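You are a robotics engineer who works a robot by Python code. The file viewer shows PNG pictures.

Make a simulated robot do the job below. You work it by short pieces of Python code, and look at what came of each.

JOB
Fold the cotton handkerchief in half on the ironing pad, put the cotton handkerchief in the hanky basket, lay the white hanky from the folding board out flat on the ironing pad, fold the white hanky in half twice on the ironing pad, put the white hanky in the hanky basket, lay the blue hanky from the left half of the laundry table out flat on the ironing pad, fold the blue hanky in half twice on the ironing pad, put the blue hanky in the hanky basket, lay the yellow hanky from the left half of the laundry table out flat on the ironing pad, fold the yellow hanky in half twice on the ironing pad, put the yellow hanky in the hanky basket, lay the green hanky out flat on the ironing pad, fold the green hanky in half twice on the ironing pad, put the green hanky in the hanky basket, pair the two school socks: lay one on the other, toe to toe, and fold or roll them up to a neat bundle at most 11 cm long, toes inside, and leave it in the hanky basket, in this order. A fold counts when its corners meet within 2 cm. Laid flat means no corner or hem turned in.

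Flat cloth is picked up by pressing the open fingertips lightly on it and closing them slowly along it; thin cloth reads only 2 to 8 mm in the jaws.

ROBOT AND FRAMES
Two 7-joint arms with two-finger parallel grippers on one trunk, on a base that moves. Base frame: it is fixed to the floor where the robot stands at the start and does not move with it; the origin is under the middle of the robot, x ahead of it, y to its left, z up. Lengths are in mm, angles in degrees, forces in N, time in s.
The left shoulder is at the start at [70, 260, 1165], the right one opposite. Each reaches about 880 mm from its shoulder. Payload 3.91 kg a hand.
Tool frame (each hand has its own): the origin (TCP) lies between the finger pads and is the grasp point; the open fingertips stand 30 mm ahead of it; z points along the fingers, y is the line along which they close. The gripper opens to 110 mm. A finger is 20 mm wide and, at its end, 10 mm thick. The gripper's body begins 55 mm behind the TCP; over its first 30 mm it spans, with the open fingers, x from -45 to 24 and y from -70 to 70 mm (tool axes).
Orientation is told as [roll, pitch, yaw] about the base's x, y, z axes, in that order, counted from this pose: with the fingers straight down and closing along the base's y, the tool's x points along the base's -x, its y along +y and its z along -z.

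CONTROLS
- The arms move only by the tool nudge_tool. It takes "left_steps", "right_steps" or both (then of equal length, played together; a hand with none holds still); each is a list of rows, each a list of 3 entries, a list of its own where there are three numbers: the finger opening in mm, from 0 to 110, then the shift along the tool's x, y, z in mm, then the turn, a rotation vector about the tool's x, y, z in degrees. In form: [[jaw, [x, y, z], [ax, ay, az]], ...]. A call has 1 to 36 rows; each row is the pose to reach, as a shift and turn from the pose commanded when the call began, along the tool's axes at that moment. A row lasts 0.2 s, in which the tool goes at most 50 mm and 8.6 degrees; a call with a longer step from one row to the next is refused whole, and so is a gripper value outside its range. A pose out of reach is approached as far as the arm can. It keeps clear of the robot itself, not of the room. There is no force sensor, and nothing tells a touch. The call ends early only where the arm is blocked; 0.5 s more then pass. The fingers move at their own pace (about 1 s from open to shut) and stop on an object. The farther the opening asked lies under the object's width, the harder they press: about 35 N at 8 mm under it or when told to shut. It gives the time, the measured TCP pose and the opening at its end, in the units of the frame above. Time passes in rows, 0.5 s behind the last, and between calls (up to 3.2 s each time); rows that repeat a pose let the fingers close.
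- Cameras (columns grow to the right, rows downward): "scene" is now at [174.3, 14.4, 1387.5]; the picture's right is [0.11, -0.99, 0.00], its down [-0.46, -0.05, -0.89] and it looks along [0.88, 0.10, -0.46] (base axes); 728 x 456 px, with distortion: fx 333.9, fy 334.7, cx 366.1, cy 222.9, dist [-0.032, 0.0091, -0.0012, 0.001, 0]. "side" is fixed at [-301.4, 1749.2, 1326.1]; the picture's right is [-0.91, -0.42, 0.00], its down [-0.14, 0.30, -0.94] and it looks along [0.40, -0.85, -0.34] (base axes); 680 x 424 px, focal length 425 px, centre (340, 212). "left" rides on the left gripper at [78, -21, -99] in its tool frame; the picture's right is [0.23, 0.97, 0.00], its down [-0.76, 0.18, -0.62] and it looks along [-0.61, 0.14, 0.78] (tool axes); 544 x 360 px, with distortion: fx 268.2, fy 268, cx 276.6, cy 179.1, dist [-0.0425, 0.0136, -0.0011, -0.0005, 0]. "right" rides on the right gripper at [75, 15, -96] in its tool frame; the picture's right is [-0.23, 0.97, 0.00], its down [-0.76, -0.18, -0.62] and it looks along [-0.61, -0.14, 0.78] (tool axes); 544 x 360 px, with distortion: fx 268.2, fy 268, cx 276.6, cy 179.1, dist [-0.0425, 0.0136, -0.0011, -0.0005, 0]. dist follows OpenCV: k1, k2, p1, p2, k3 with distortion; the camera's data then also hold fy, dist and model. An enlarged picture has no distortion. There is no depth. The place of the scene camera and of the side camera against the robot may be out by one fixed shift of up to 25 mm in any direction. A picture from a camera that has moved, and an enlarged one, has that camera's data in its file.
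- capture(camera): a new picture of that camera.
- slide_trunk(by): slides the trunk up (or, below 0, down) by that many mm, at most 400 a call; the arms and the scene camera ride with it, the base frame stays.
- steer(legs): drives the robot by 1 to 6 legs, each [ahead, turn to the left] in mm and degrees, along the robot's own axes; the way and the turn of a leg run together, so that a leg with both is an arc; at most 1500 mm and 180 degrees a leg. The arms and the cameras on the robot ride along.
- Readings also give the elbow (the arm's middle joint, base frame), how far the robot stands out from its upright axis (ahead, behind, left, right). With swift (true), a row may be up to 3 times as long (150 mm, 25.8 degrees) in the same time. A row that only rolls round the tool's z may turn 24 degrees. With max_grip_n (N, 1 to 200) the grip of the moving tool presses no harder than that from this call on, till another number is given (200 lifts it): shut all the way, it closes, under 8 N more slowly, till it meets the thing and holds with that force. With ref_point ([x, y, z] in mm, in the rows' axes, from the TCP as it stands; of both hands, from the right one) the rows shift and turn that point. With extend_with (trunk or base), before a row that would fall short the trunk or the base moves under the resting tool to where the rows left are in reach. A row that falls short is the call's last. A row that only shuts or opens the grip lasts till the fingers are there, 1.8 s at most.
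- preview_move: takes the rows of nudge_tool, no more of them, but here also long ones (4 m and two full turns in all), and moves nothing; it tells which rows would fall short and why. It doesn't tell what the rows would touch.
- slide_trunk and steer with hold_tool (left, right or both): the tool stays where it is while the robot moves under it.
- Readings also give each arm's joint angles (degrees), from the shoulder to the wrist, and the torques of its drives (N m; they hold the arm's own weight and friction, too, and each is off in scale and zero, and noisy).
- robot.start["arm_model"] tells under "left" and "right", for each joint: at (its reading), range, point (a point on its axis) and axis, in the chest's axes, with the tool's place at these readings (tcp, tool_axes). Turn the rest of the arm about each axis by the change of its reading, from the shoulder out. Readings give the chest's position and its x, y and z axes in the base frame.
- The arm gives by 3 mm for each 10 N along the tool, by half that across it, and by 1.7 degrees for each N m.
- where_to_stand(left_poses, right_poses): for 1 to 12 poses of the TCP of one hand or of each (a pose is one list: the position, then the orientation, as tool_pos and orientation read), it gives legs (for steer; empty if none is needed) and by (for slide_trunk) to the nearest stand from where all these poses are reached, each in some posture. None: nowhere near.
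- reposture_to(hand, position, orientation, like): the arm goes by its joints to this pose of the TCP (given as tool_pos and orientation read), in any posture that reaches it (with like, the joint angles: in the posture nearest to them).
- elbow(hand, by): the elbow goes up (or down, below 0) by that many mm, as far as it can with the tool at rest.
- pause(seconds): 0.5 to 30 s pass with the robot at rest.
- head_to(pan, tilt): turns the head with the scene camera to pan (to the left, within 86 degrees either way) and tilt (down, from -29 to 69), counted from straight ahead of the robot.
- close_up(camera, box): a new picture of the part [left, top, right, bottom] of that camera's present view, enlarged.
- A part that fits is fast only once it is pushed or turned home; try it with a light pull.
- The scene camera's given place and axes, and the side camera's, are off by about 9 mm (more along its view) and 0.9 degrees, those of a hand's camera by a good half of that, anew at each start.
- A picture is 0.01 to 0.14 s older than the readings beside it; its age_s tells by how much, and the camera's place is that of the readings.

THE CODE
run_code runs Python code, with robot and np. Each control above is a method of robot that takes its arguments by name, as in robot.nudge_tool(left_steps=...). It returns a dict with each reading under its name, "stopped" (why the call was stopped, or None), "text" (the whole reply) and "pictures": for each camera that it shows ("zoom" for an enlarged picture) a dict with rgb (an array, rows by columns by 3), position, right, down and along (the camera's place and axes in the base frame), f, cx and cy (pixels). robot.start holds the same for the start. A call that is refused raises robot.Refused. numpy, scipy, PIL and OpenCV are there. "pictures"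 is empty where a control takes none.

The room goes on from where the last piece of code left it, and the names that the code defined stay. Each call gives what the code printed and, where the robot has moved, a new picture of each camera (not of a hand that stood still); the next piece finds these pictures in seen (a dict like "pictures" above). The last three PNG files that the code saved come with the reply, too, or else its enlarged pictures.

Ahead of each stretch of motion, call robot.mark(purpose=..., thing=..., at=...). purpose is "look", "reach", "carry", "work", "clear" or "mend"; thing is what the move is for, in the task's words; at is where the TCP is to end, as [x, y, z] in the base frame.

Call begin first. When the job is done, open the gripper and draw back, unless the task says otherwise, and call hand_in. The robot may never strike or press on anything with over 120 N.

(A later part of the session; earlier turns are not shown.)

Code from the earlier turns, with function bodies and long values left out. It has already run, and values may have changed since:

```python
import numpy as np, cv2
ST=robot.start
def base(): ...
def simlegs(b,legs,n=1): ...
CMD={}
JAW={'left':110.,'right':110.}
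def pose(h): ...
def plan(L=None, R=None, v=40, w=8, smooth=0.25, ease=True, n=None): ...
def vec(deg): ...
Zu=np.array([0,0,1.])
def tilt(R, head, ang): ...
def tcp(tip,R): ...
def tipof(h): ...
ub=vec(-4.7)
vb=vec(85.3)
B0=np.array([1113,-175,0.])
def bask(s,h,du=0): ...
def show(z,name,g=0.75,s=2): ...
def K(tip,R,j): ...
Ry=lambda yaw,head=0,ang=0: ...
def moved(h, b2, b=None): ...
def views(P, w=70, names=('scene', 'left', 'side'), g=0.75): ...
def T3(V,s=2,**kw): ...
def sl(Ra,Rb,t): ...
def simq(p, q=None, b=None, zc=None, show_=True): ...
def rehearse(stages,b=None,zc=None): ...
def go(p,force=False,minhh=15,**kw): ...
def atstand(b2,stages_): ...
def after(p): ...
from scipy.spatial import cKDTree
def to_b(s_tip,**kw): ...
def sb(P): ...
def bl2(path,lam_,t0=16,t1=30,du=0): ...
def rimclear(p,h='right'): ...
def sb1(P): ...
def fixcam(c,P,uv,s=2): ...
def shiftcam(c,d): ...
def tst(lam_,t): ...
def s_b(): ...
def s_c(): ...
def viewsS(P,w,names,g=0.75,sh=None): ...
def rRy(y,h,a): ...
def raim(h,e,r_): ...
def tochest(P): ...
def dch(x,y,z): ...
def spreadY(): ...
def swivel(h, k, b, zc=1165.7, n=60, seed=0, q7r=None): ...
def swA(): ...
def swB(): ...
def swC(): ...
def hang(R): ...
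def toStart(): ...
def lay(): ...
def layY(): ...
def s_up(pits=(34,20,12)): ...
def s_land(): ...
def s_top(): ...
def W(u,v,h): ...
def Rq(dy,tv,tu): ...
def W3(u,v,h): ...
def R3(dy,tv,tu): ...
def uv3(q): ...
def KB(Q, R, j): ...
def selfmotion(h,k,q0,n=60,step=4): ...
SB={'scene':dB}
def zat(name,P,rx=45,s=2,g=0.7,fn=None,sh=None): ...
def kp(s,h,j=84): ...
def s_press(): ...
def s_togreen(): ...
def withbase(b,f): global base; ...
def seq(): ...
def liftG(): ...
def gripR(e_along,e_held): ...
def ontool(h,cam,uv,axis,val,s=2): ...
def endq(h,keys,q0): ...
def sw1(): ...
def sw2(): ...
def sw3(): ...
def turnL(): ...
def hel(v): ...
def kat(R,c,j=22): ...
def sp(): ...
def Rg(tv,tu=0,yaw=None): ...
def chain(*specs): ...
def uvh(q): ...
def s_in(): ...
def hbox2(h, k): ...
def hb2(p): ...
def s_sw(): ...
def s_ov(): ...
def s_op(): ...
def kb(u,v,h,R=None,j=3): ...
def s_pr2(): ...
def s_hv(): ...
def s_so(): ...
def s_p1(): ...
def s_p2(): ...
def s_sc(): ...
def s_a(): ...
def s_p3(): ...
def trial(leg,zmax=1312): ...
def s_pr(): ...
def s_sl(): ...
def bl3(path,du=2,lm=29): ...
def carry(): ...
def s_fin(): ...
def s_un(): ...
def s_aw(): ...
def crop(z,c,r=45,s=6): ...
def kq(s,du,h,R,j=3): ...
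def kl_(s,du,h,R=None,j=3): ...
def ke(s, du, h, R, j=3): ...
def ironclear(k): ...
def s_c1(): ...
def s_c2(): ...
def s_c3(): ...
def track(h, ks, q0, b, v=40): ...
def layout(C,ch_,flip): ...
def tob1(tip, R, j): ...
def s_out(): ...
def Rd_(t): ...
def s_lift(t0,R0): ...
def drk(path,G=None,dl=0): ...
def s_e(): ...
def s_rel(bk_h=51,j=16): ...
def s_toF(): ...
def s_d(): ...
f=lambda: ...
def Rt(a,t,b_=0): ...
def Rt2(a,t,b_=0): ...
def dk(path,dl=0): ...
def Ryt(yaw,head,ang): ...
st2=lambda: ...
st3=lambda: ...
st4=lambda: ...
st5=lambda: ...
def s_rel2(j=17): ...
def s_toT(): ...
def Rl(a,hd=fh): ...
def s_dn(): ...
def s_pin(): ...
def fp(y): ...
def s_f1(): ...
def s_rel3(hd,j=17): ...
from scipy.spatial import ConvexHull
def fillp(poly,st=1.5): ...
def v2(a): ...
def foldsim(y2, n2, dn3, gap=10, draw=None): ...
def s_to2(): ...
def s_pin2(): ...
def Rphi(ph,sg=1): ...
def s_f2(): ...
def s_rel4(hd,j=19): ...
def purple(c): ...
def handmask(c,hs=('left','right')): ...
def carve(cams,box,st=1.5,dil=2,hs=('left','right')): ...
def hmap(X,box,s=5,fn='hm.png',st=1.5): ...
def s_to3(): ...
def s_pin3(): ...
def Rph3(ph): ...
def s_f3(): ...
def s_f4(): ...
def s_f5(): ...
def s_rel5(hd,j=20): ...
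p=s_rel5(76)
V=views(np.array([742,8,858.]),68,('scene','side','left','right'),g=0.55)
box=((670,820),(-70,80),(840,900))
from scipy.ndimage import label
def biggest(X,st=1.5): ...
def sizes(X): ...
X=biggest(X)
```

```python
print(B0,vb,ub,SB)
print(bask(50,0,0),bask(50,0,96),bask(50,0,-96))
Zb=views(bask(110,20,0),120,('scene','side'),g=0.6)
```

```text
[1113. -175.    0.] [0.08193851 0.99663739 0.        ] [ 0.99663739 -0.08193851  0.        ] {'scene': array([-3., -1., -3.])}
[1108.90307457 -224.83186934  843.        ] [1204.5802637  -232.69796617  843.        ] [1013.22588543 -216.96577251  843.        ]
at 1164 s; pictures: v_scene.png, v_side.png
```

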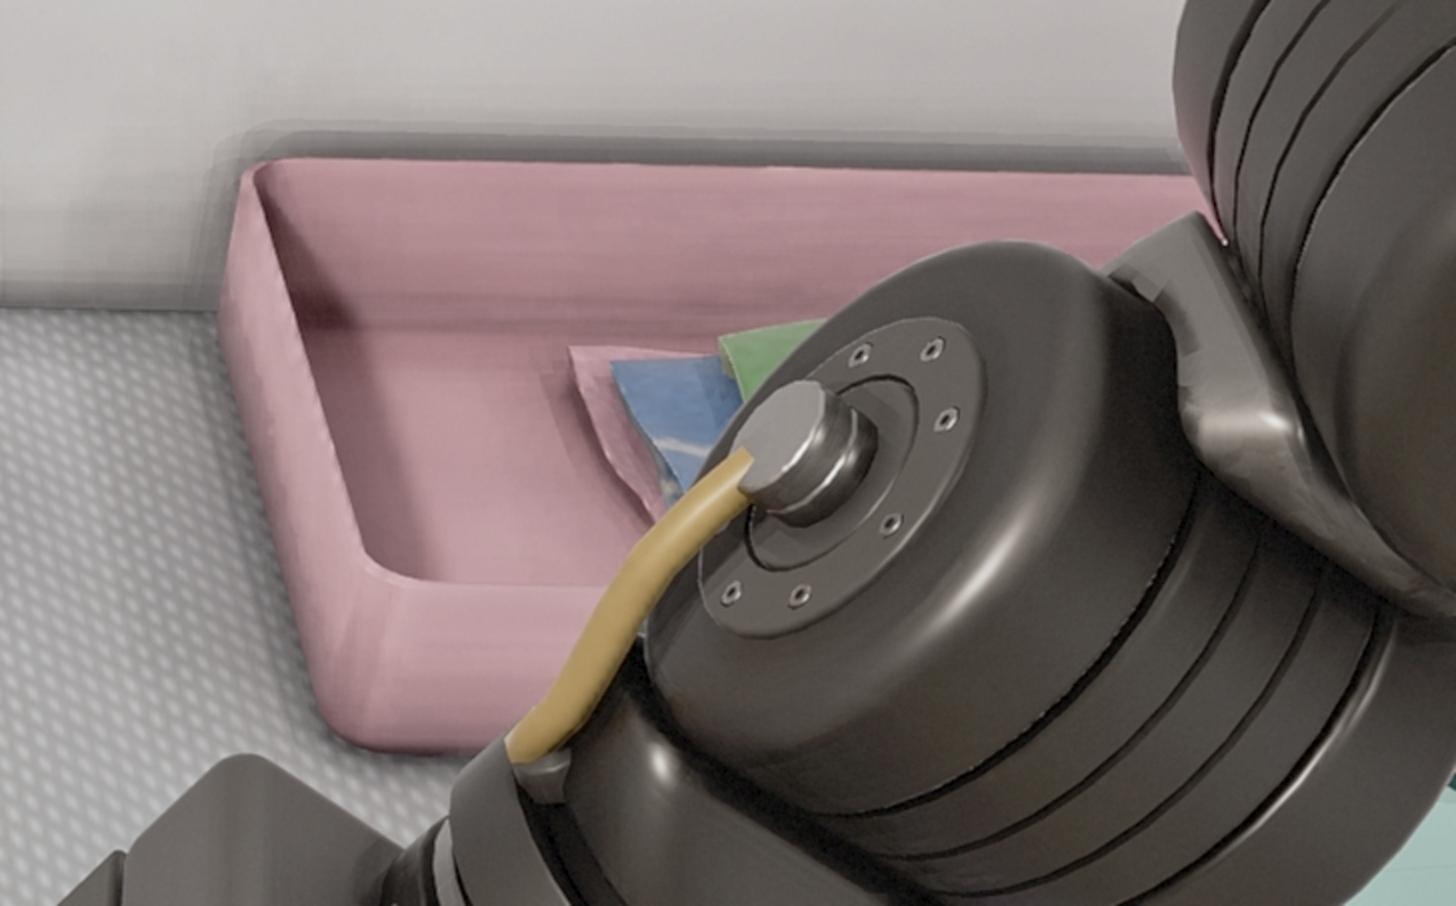

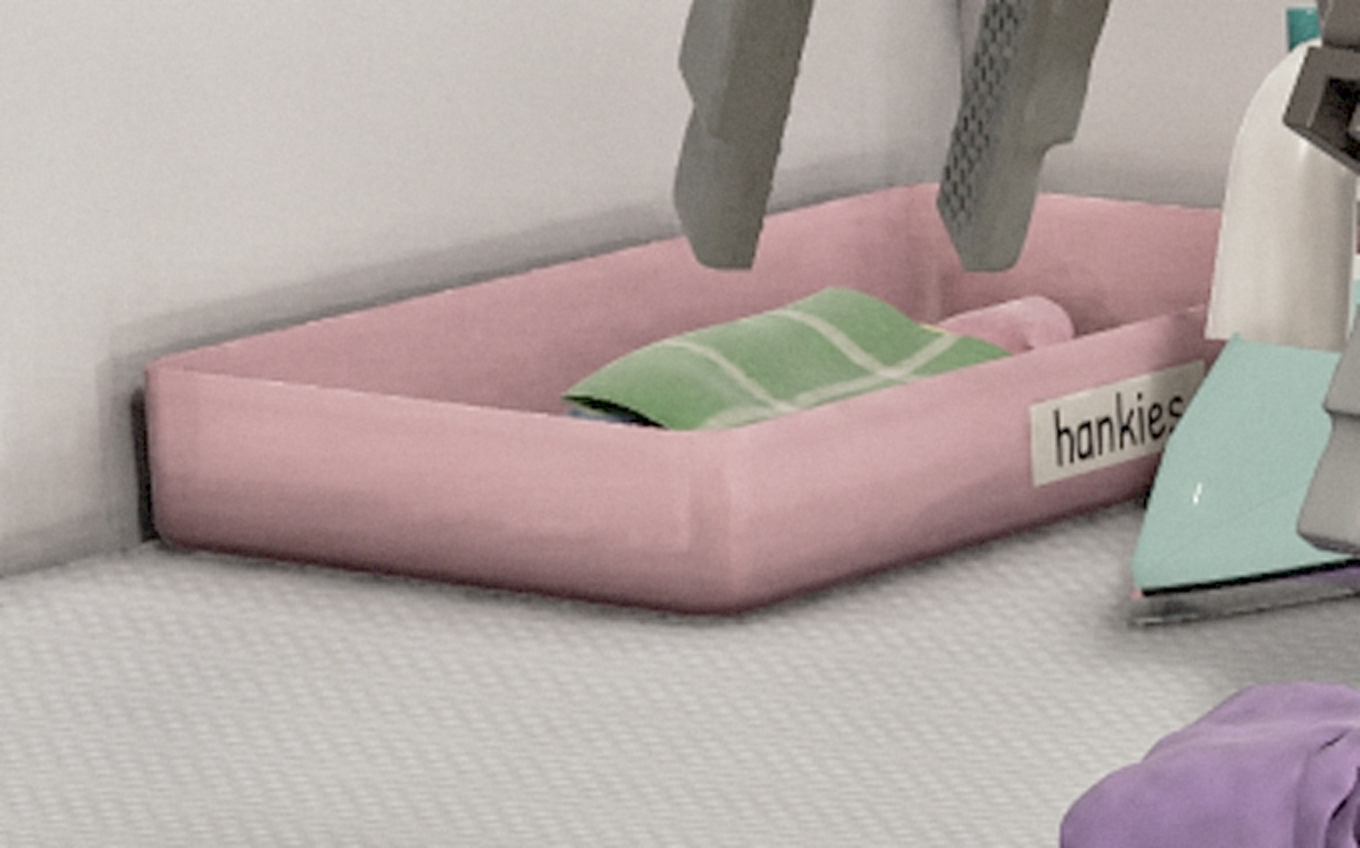

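```python
gh=86;Rgs=Ry(gh+90);tG=np.array([734,2.5,840.5])
def s_tog():
    R0_=CMD['right'][1]
    return plan(R=[K((735,-10,922),sl(R0_,Rgs,0.6),75),K(tG+Zu*62,Rgs,110),K(tG+Zu*25,Rgs,110),K(tG,Rgs,110)],v=25,w=8)
def s_cl(): return {'right':[K(tG,Rgs,j) for j in(100,90,80,70,60,50,42,35,30)]}
def Rbk(fw,ln): return tilt(tilt(Ry(85.3+90),85.3,fw),-4.7,ln)
def s_up(): return plan(R=[K(tG+np.array([3,-2,45]),Rgs,30),K((800,-80,965),Rbk(5,10),30)],v=30)
sv2=dict(CMD),dict(JAW),{h:ST[h+'_joint angles'] for h in CMD}
try:
    rehearse([('to',s_tog),('cl',s_cl),('up',s_up)])
    p=chain(s_tog,s_cl,s_up);q=simq(p,show_=False);after(p);ST['right_joint angles']=q['right']
    for legs in([[160,6]],[[160,16]],[[160,-4]]):
        b2=simlegs(base(),legs)[-1];print('====',legs,b2.round(0),(moved('right',b2)[0]).round(0))
        for fw,ln in[(38,15),(38,25)]:
            car=lambda:plan(R=[K(bask(55,110,-50),Rbk(fw*0.6,ln),30),K(bask(52,75,-25),Rbk(fw,ln),30),K(bask(45,22,-15),Rbk(fw,ln),30)],v=35)
            atstand(b2,[('carry',car)])
finally:
    CMD.update(sv2[0]);JAW.update(sv2[1])
    for h in CMD: ST[h+'_joint angles']=sv2[2][h]
```

```text
to 9 rows, hh 343
right {'wall': 81, 'back': 393, 'shelf': 283, 'top': 82, 'err': 0} end q [ 104.   27. -120.  109.  -64.    5.    9.] elbow [ 706. -209. 1237.]
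   right margin [58, 50, 27, 21, 17, 104, 161] err 0.5
cl 9 rows, hh 352
right {'wall': 253, 'back': 393, 'shelf': 284, 'top': 82, 'err': 0} end q [ 104.   27. -120.  109.  -64.    5.    9.] elbow [ 706. -209. 1237.]
   right margin [66, 50, 27, 35, 20, 110, 163] err 0.1
up 7 rows, hh 349
right {'wall': 144, 'back': 344, 'shelf': 245, 'top': 98, 'err': 0} end q [ 121.   42. -120.  111.  -69.    8.   -3.] elbow [ 654. -314. 1304.]
   right margin [49, 50, 27, 32, 15, 106, 163] err 0.3
==== [[160, 6]] [350. 124.  22.] [959.  32. 994.]
carry 13 rows, hh 452
right {'wall': 77, 'back': 42, 'shelf': 97, 'top': 32, 'err': 0} end q [ 101.   72. -126.   67.  -34.   41.  -57.] elbow [ 773. -367. 1175.]
   right margin [44, 68, 20, 33, 16, 74, 113] err 0.3
carry 13 rows, hh 451
right {'wall': 49, 'back': 63, 'shelf': 105, 'top': 24, 'err': 0} end q [ 104.   77. -130.   76.  -23.   31.  -58.] elbow [ 746. -390. 1172.]
   right margin [44, 64, 17, 32, 16, 84, 111] err 0.3
==== [[160, 16]] [345. 137.  32.] [960. 152. 994.]
carry 16 rows, hh 450
right {'wall': 102, 'back': 42, 'shelf': 85, 'top': 32, 'err': 0} end q [ 122.   88. -142.   66.  -44.   41.  -67.] elbow [ 775. -347. 1163.]
   right margin [32, 53, 5, 29, 2, 74, 97] err 0.3
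carry 16 rows, hh 450
right {'wall': 83, 'back': 63, 'shelf': 85, 'top': 24, 'err': 0} end q [ 139.   97. -147.   73.  -48.   28.  -76.] elbow [ 739. -370. 1125.]
   right margin [31, 45, 0, 27, 5, 87, 92] err 0.2
==== [[160, -4]] [354. 110.  12.] [938. -86. 994.]
carry 10 rows, hh 453
right {'wall': 75, 'back': 42, 'shelf': 121, 'top': 32, 'err': 0} end q [  94.   55. -120.   60.  -33.   41.  -54.] elbow [ 770. -370. 1168.]
   right margin [49, 68, 23, 35, 17, 74, 118] err 0.2
carry 10 rows, hh 453
right {'wall': 44, 'back': 63, 'shelf': 124, 'top': 24, 'err': 0} end q [  94.   61. -120.   71.  -23.   31.  -55.] elbow [ 744. -398. 1166.]
   right margin [49, 68, 25, 34, 17, 84, 117] err 0.2
at 1164 s; pictures: none, as the robot has not moved
```

```python
tG=np.array([735,2.0,840.0])
p=s_tog();T_=cKDTree(X[(X[:,0]>700)&(X[:,2]<886)]);print([T_.query(hbox2('right',k))[0].min().round(1) for k in p['right']],[round(k[2]) for k in p['right']])
def s_tog():
    R0_=CMD['right'][1]
    return plan(R=[K((735,-10,922),sl(R0_,Rgs,0.6),85),K(tG+Zu*68,Rgs,110),K(tG+Zu*45,Rgs,110),K(tG+Zu*22,Rgs,110),K(tG,Rgs,110)],v=20,w=8)
p=s_tog();print([T_.query(hbox2('right',k))[0].min().round(1) for k in p['right']],[round(k[2]) for k in p['right']])
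robot.mark(purpose='reach',thing='rolled-up school socks',at=[float(x) for x in tcp(tG,Rgs).round(0)])
go(p)
V=views(np.array([735,3,858.]),72,('scene','side','right'),g=0.55)
```

```text
[np.float64(26.4), np.float64(31.6), np.float64(38.7), np.float64(38.4), np.float64(24.5), np.float64(7.9), np.float64(2.8), np.float64(1.9), np.float64(1.9)] [30, 48, 66, 84, 102, 110, 110, 110, 110]
[np.float64(26.2), np.float64(31.2), np.float64(38.0), np.float64(43.8), np.float64(32.8), np.float64(16.1), np.float64(7.1), np.float64(1.9), np.float64(1.8), np.float64(1.9)] [31, 50, 68, 86, 100, 110, 110, 110, 110, 110]
right {'wall': 79, 'back': 392, 'shelf': 283, 'top': 81, 'err': 0} end q [ 104.   27. -120.  108.  -64.    5.    9.] elbow [ 706. -209. 1237.]
10 rows; every row is in reach
left [ 579.8  414.  1085.5] [5.7, -29.6, -40.8] gap 38.2 err [-0.6 -0.7  0.4] 0.1 q [117, 53, -88, 134, -71, 8, 122] tq [16.48, -4.39, 7.55, -2.47] elb [337.0, 676.0, 1277.0]
right [734.3   1.9 870.6] [0.0, 0.0, 176.0] gap 110.0 err [-0.7 -0.1  0.6] 0.0 q [105, 27, -120, 109, -64, 5, 9] tq [20.91, -0.77, 6.31, -1.39] elb [705.0, -210.0, 1236.0]
t 1166.4 chest [199.0, 72.4, 1163.2]
at 1166 s; pictures: scene, right, side, v_scene.png, v_side.png, v_right.png
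```

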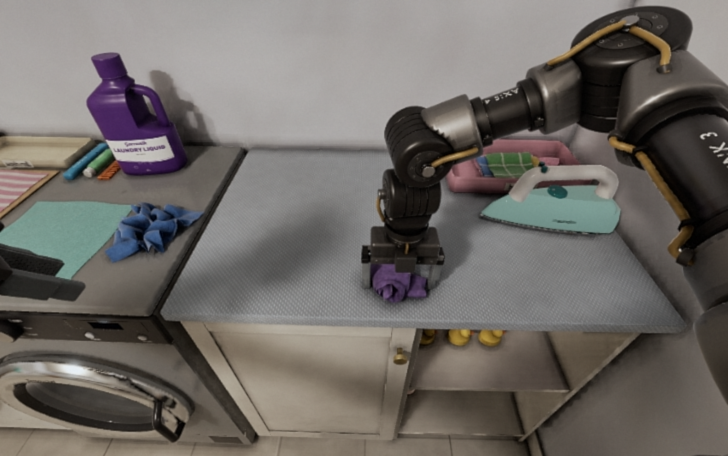

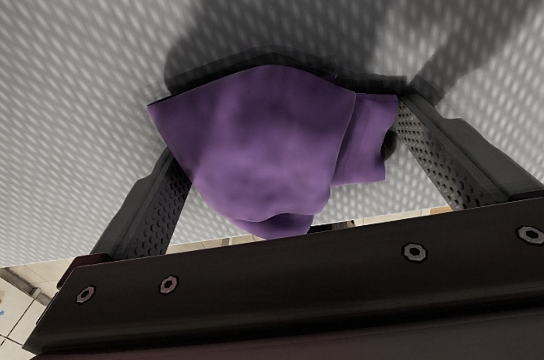

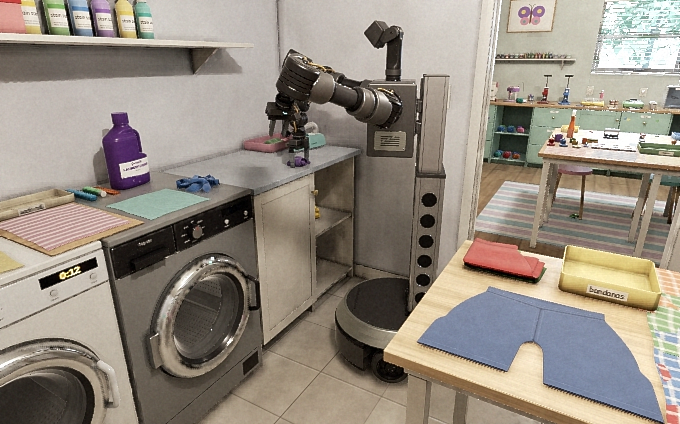

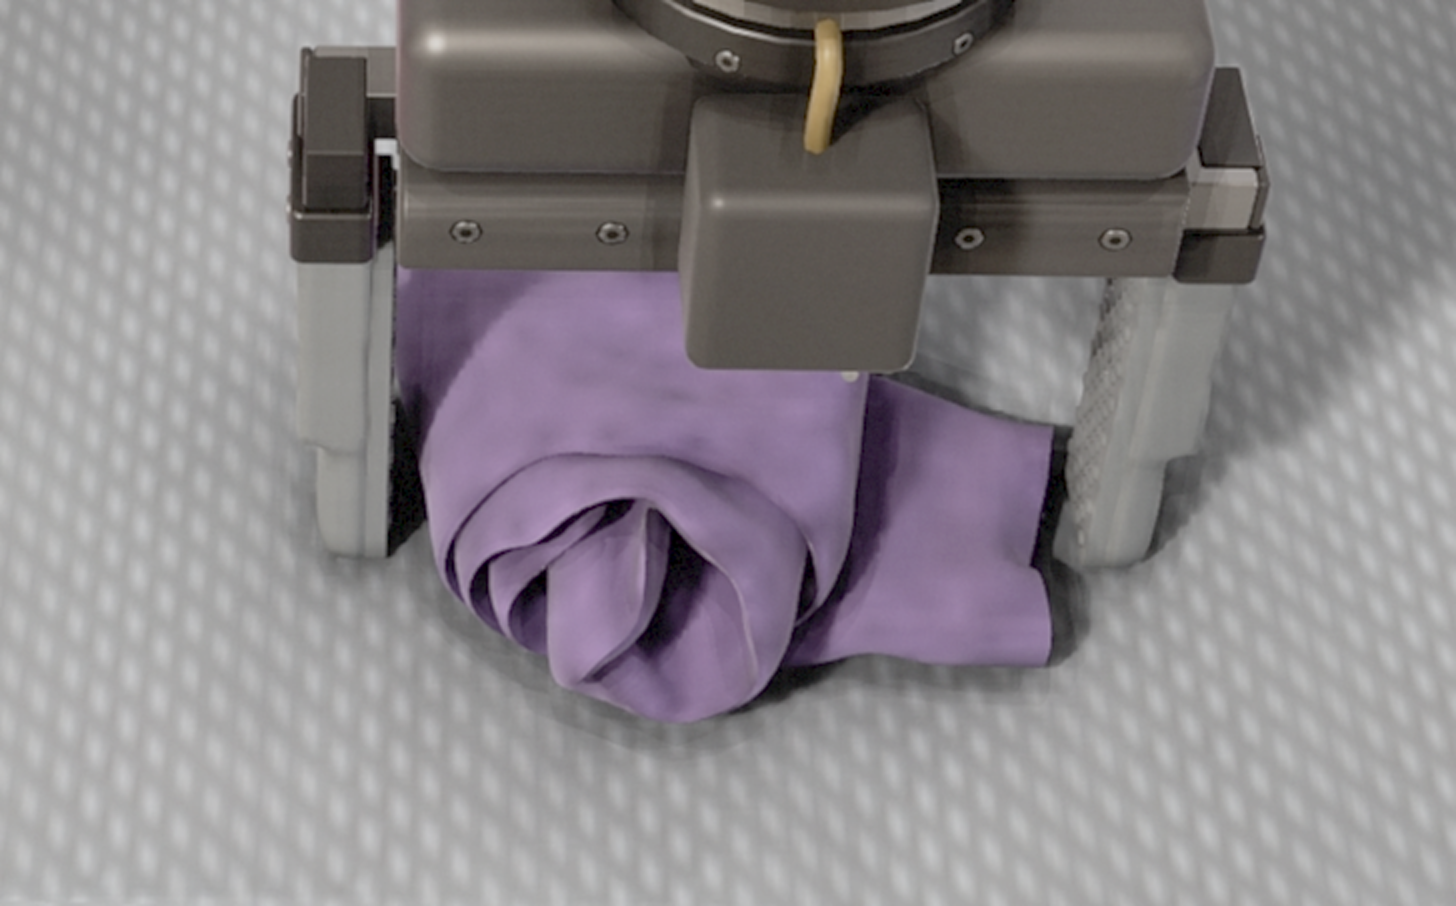

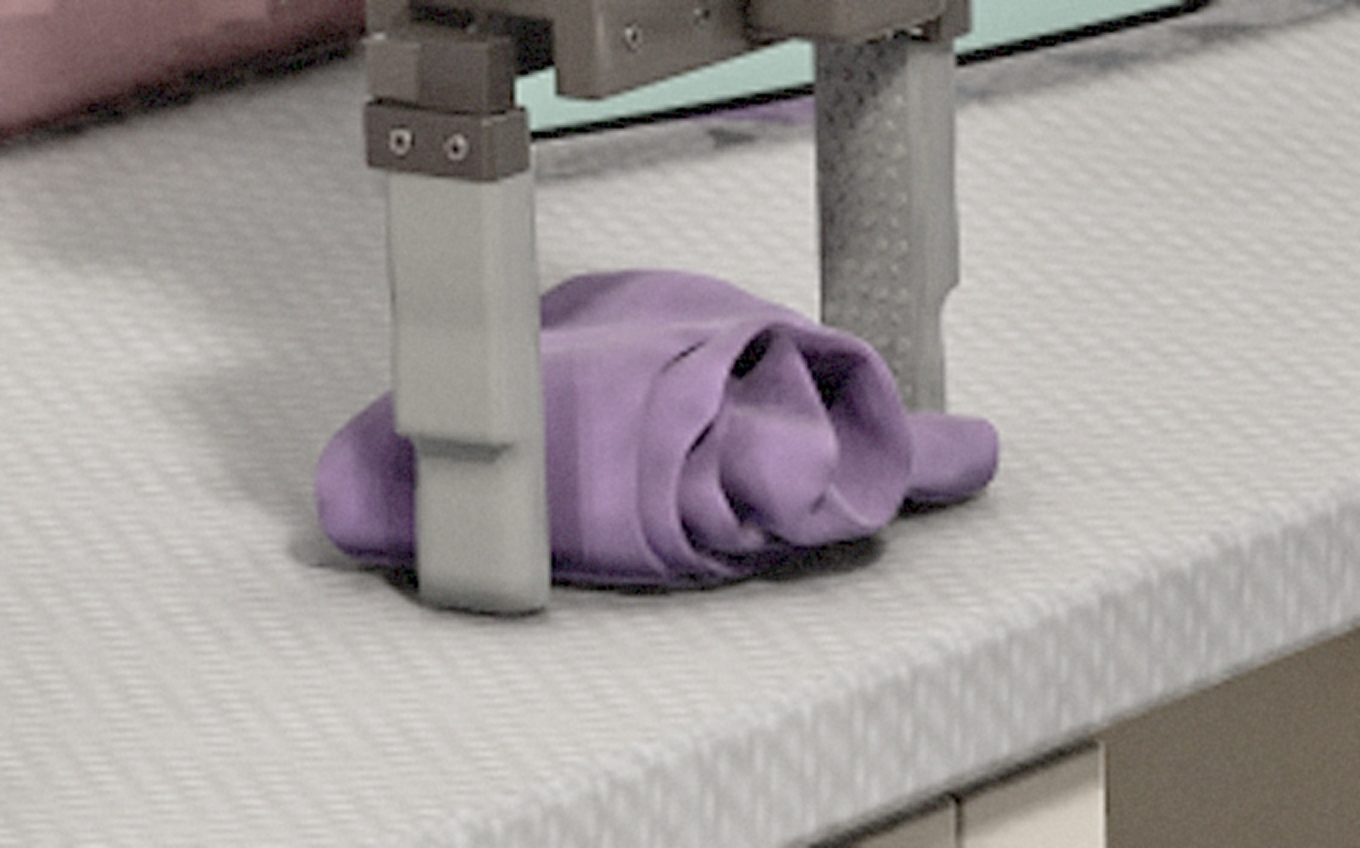

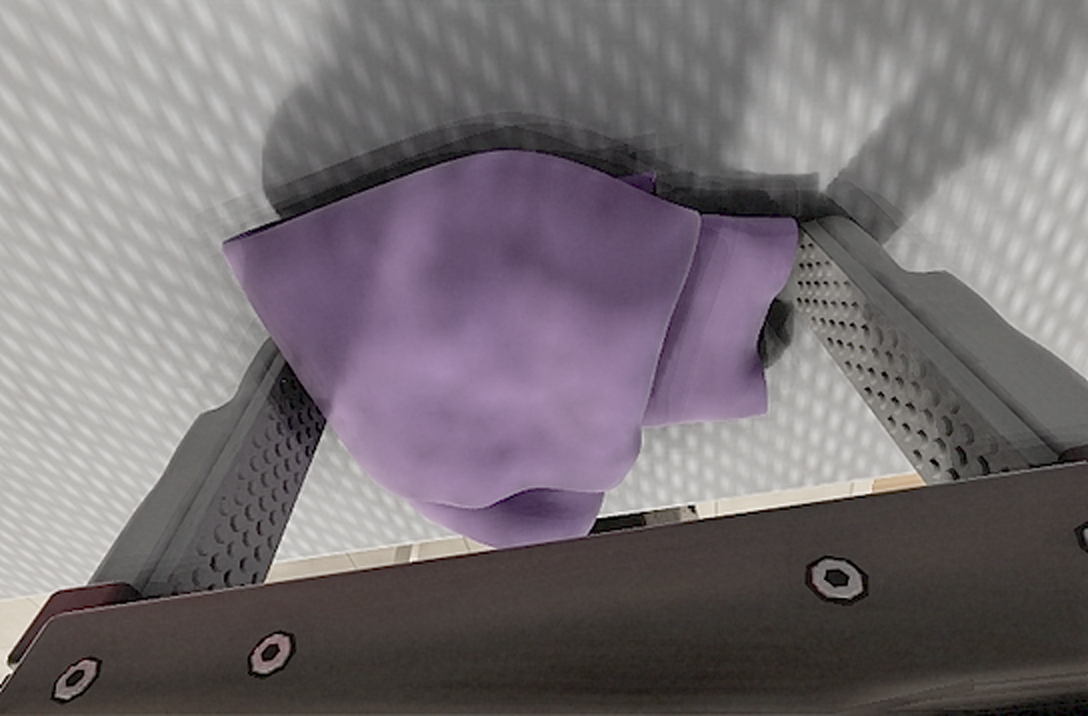

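```python
u_=vec(gh)
def gk(j,f=0.7): return K(tG+u_*f*(110-j)/2-Zu*0.2,Rgs,j)
go({'right':[gk(j) for j in(103,96,89,82,75,68,61,54,48)]})
V=views(np.array([735,20,862.]),62,('scene','side','right'),g=0.55)
```

```text
right {'wall': 254, 'back': 392, 'shelf': 277, 'top': 81, 'err': 0} end q [ 104.   24. -119.  106.  -64.    6.   10.] elbow [ 708. -189. 1235.]
9 rows; every row is in reach
left [ 579.7  414.4 1085.4] [5.7, -29.6, -40.7] gap 38.2 err [-0.7 -0.3  0.3] 0.1 q [117, 53, -88, 134, -71, 8, 122] tq [16.2, -4.21, 7.82, -2.32] elb [337.0, 675.0, 1277.0]
right [735.8  23.9 870.9] [0.1, -0.1, 176.0] gap 60.2 err [-0.7  0.3  1.1] 0.1 q [104, 24, -119, 106, -64, 6, 10] tq [21.91, -0.79, 6.23, -1.22] elb [708.0, -189.0, 1235.0]
t 1168.8 chest [198.8, 72.8, 1163.2]
at 1170 s; pictures: scene, right, side, v_scene.png, v_side.png, v_right.png
```

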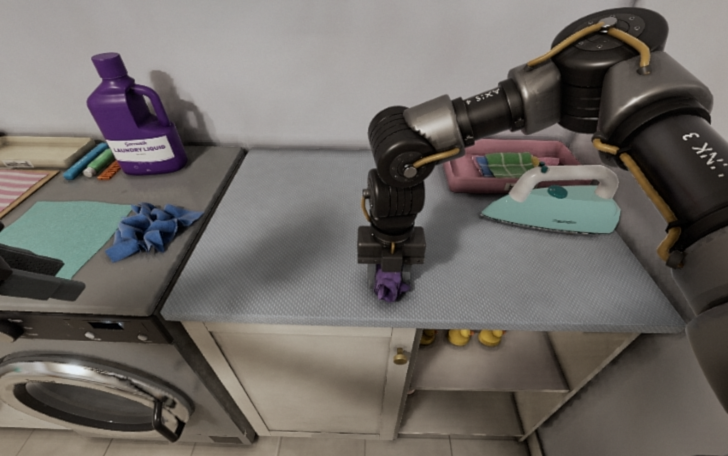

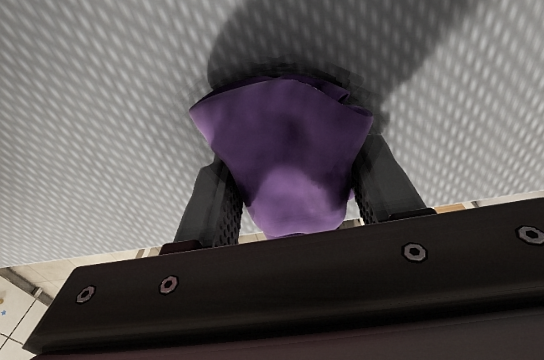

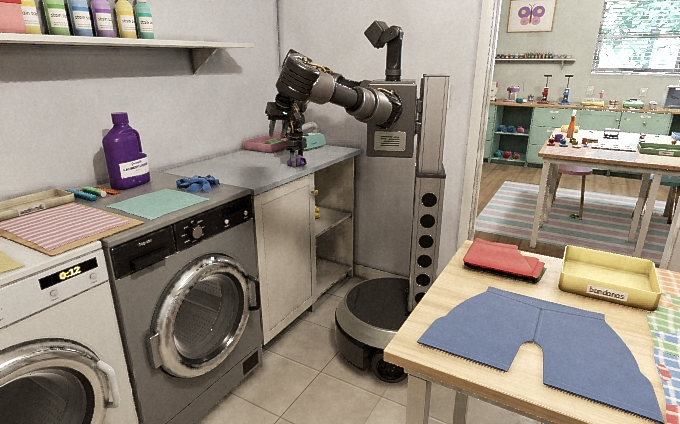

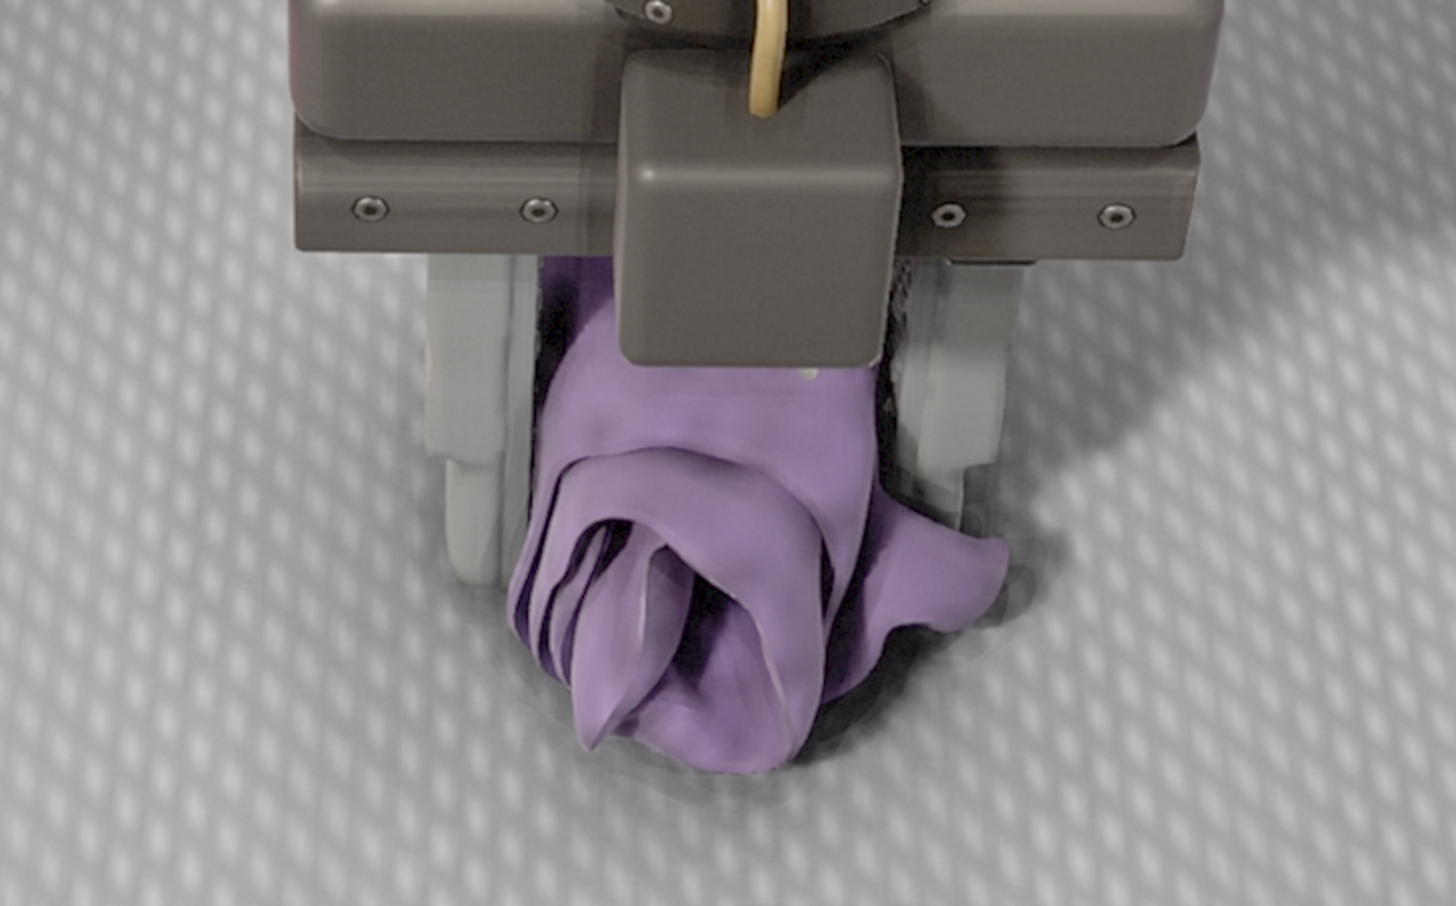

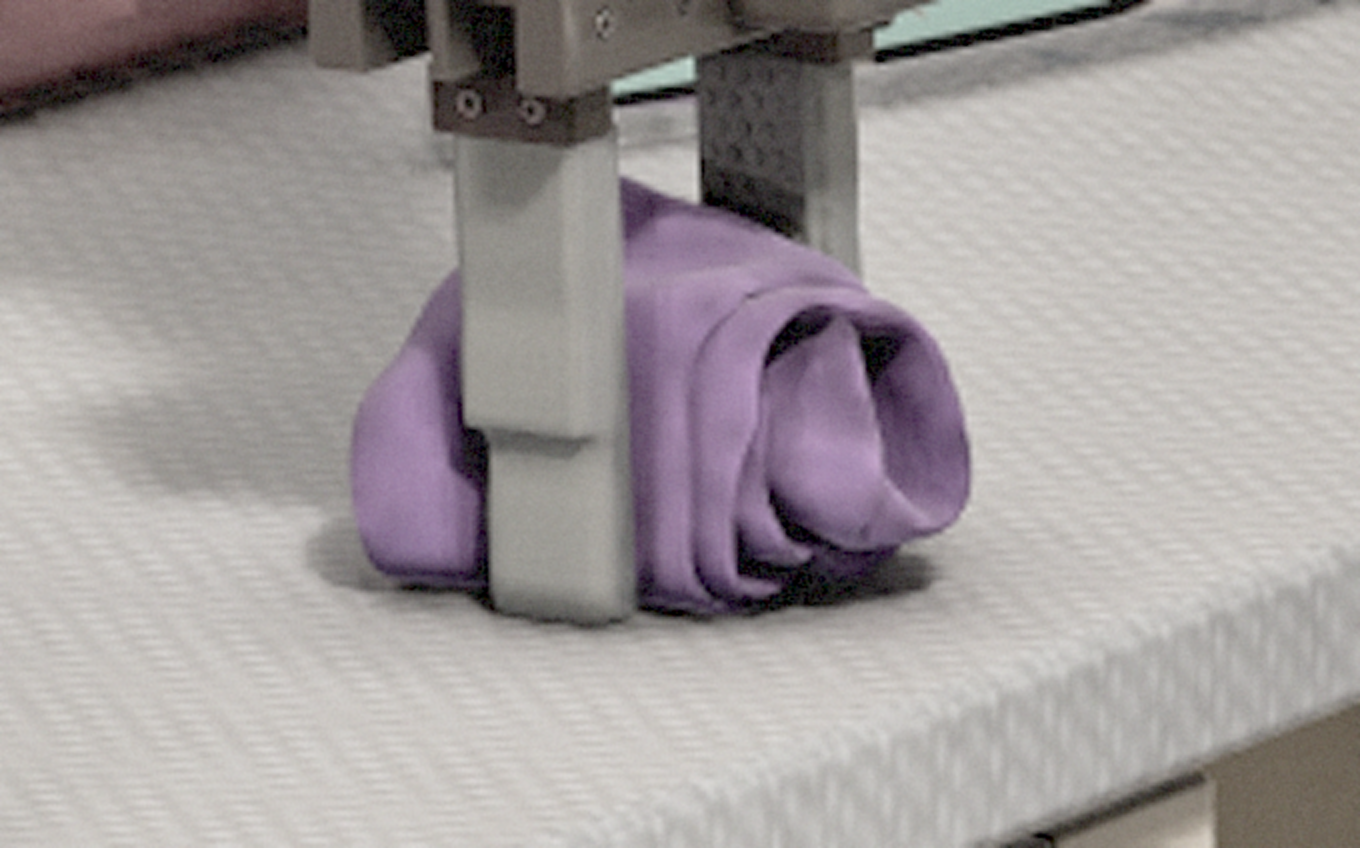

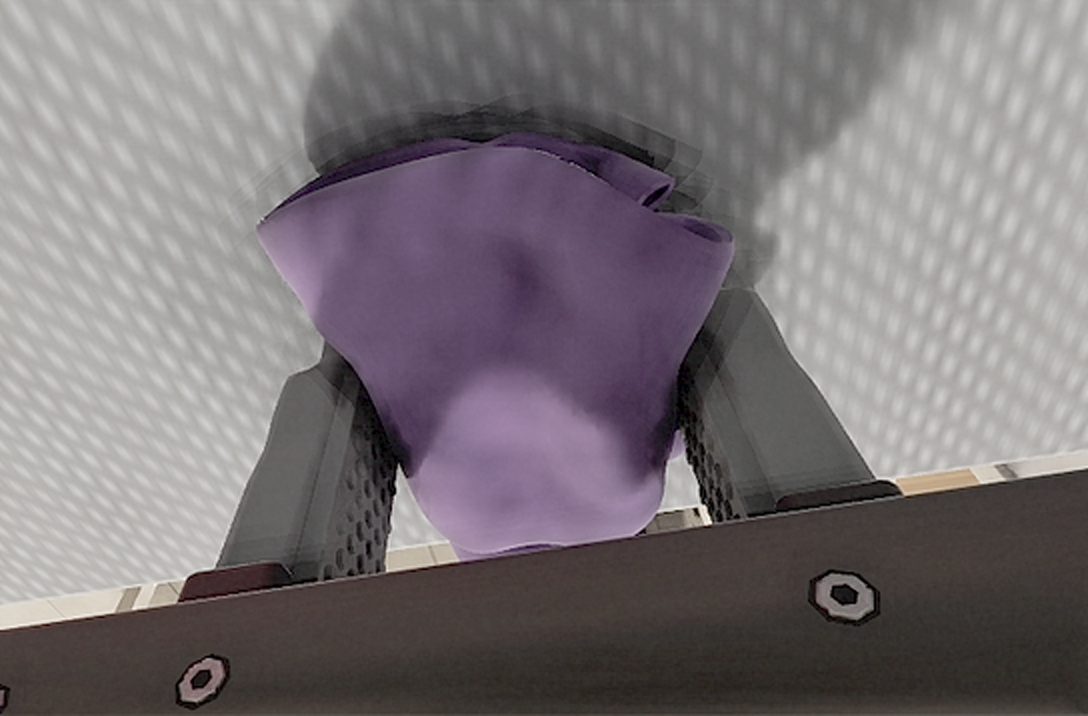

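```python
Pc_=CMD['right'][0].copy();tL=tipof('right')
def s_c2(): return {'right':[(Pc_,Rgs,j) for j in(42,36,30,30,30)]}
def s_l(): return plan(R=[K(tL+np.array([4,-2,45]),Rgs,30)],v=14)
go(s_c2())
robot.mark(purpose='carry',thing='rolled-up school socks to the hanky basket',at=[float(x) for x in K(bask(45,22,-15),Rbk(38,15),30)[0].round(0)])
go(s_l())
V=views(tipof('right')+Zu*18,62,('scene','side','left'),g=0.55)
```

```text
right {'wall': 273, 'back': 392, 'shelf': 278, 'top': 81, 'err': 0} end q [ 104.   24. -119.  106.  -64.    6.   10.] elbow [ 708. -189. 1234.]
5 rows; every row is in reach
left [ 579.5  414.3 1085.5] [5.7, -29.6, -40.8] gap 38.2 err [-0.9 -0.4  0.4] 0.1 q [117, 53, -88, 134, -71, 8, 122] tq [17.01, -4.48, 7.58, -2.75] elb [337.0, 676.0, 1277.1]
right [735.8  23.6 870.9] [0.2, -0.2, 176.0] gap 30.4 err [-0.7 -0.   1.1] 0.3 q [104, 24, -119, 106, -64, 6, 10] tq [21.65, -1.68, 6.05, -1.85] elb [708.0, -189.0, 1235.0]
t 1172.1 chest [198.6, 72.7, 1163.2]
right {'wall': 264, 'back': 388, 'shelf': 276, 'top': 88, 'err': 0} end q [ 109.   25. -117.  107.  -67.   11.   10.] elbow [ 700. -197. 1264.]
5 rows; every row is in reach
left [ 579.6  414.3 1085.5] [5.7, -29.6, -40.7] gap 38.2 err [-0.8 -0.4  0.4] 0.1 q [117, 53, -88, 134, -71, 8, 122] tq [16.79, -3.65, 7.65, -2.31] elb [337.0, 675.0, 1277.0]
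right [739.5  21.7 915.3] [0.2, -0.2, 176.1] gap 30.4 err [-1.   0.1  0.5] 0.3 q [109, 25, -118, 107, -66, 11, 10] tq [21.46, -1.19, 6.48, -2.61] elb [699.0, -196.0, 1268.0]
t 1173.3 chest [198.7, 72.7, 1163.1]
at 1173 s; pictures: scene, right, side, v_scene.png, v_side.png, v_left.png
```

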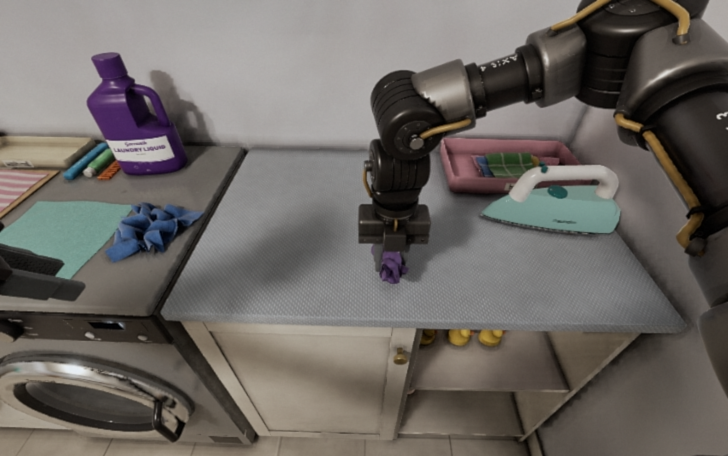

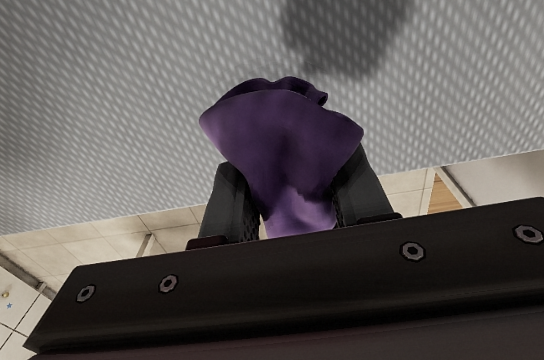

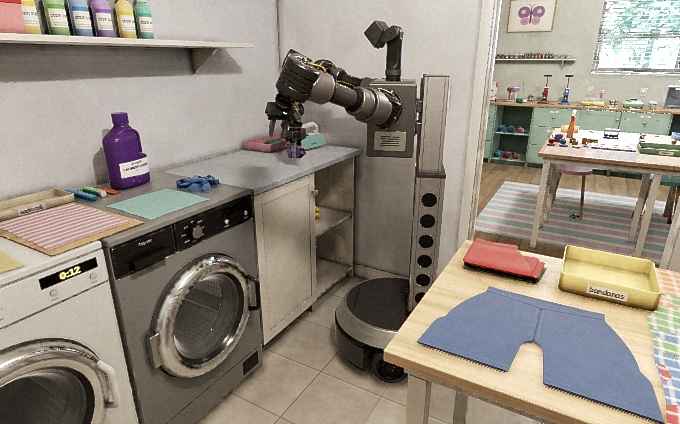

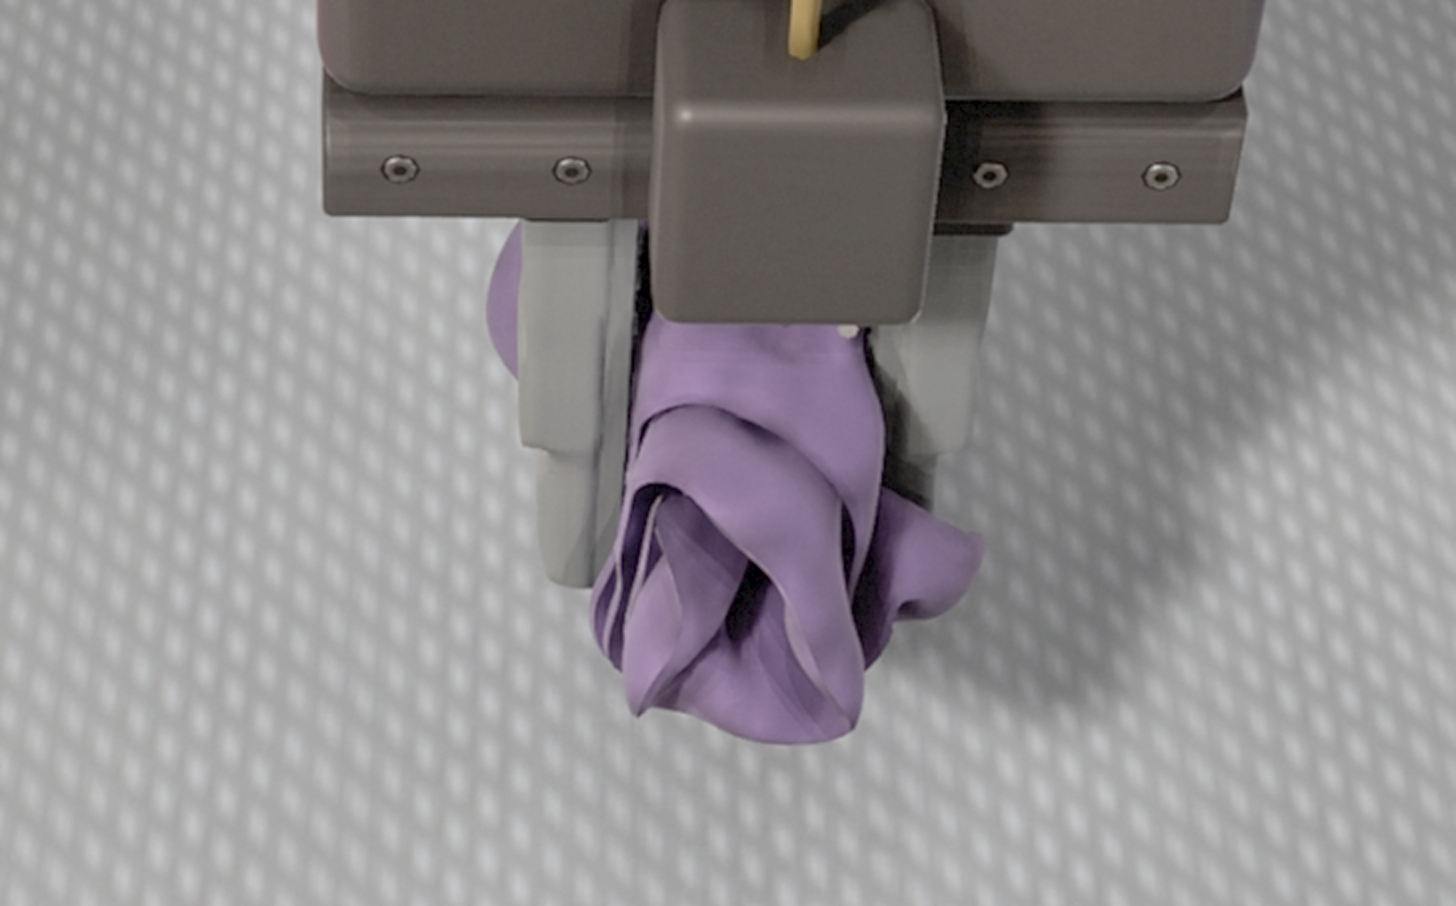

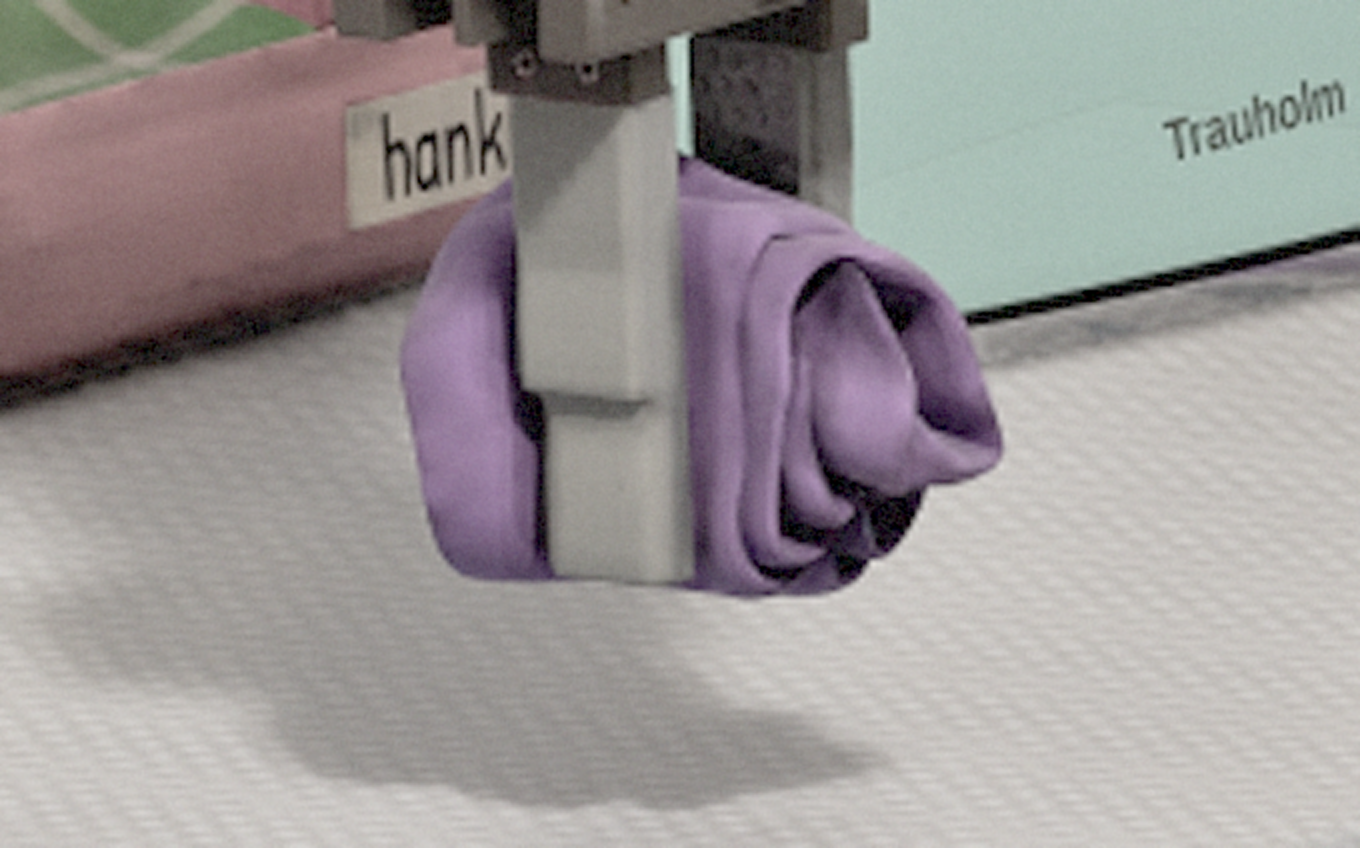

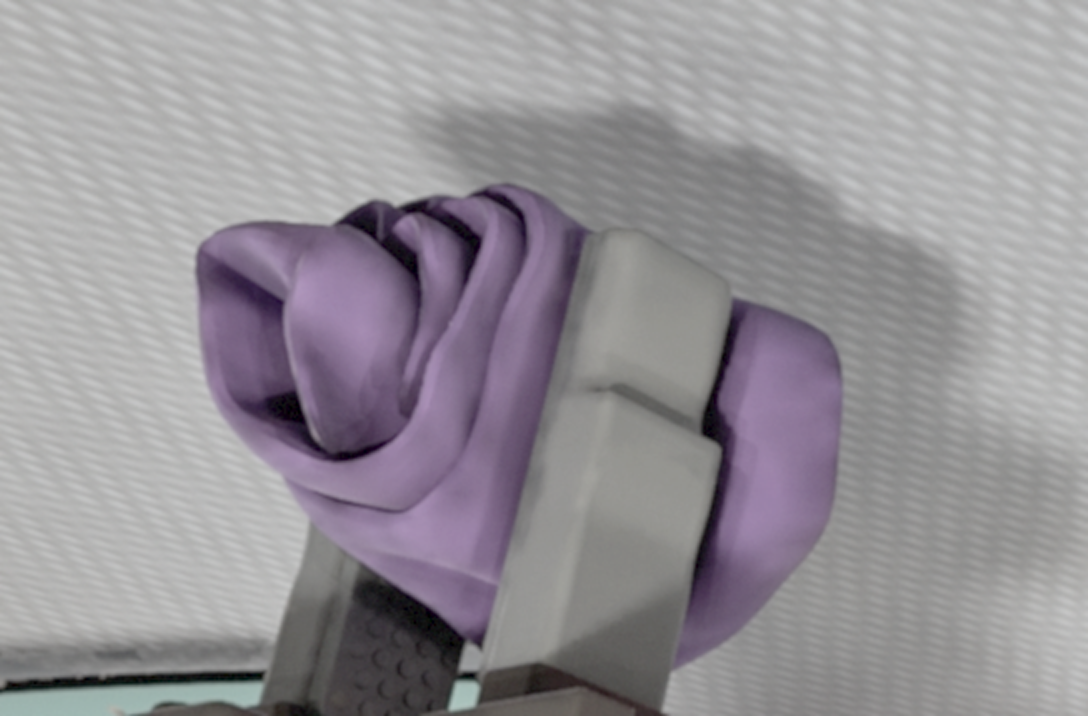

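```python
tp=tipof('right');V['right']=views(tp+Zu*18,62,('right',),g=0.55)['right']
box=((tp[0]-65,tp[0]+65),(tp[1]-60,tp[1]+60),(tp[2]-15,tp[2]+66));XB=carve(list(V.values()),box,dil=1);P_,R_=pose('right');XT=(XB-P_)@R_
XT=XT[~((np.abs(XT[:,0])<14)&(np.abs(XT[:,1])>15.5))];XT=biggest(XT@R_.T+P_);hmap(XT,box,s=6);sizes(XT);XT=(XT-P_)@R_;print(XT.min(0),XT.max(0))
legs=[[160,6]];b2=simlegs(base(),legs)[-1]
def s_up(): return plan(R=[K((790,-70,965),Rbk(6,10),26)],v=26)
rehearse([('up',s_up)]);p=s_up();print(min(ironclear(k) for k in p['right']))
sv2=dict(CMD),dict(JAW),{h:ST[h+'_joint angles'] for h in CMD}
try:
    q=simq(p,show_=False);after(p);ST['right_joint angles']=q['right']
    k=moved('right',b2);print(b2,k[0]+30*k[1][:,2],ironclear(k))
finally:
    CMD.update(sv2[0]);JAW.update(sv2[1])
    for h in CMD: ST[h+'_joint angles']=sv2[2][h]
```

```text
max pair 113.0 [696.51371548  60.64713989 947.8       ] [759.51371548   3.64713989 872.8       ] pca [106.  87.  80.] centre [733.  26. 913.] top 949.3
[-60.92552319 -37.14616802 -34.04145584] [46.16672915 35.68097731 42.53098676]
up 7 rows, hh 337
right {'wall': 145, 'back': 355, 'shelf': 254, 'top': 132, 'err': 0} end q [ 121.   42. -119.  114.  -68.    8.   -1.] elbow [ 653. -312. 1304.]
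   right margin [49, 50, 28, 30, 16, 104, 163] err 0.5
46.1
[350.210591   123.89721424  21.67071701] [953.18759944  43.7866201  965.        ] 278.8
at 1173 s; pictures: v_right.png, hm.png
```

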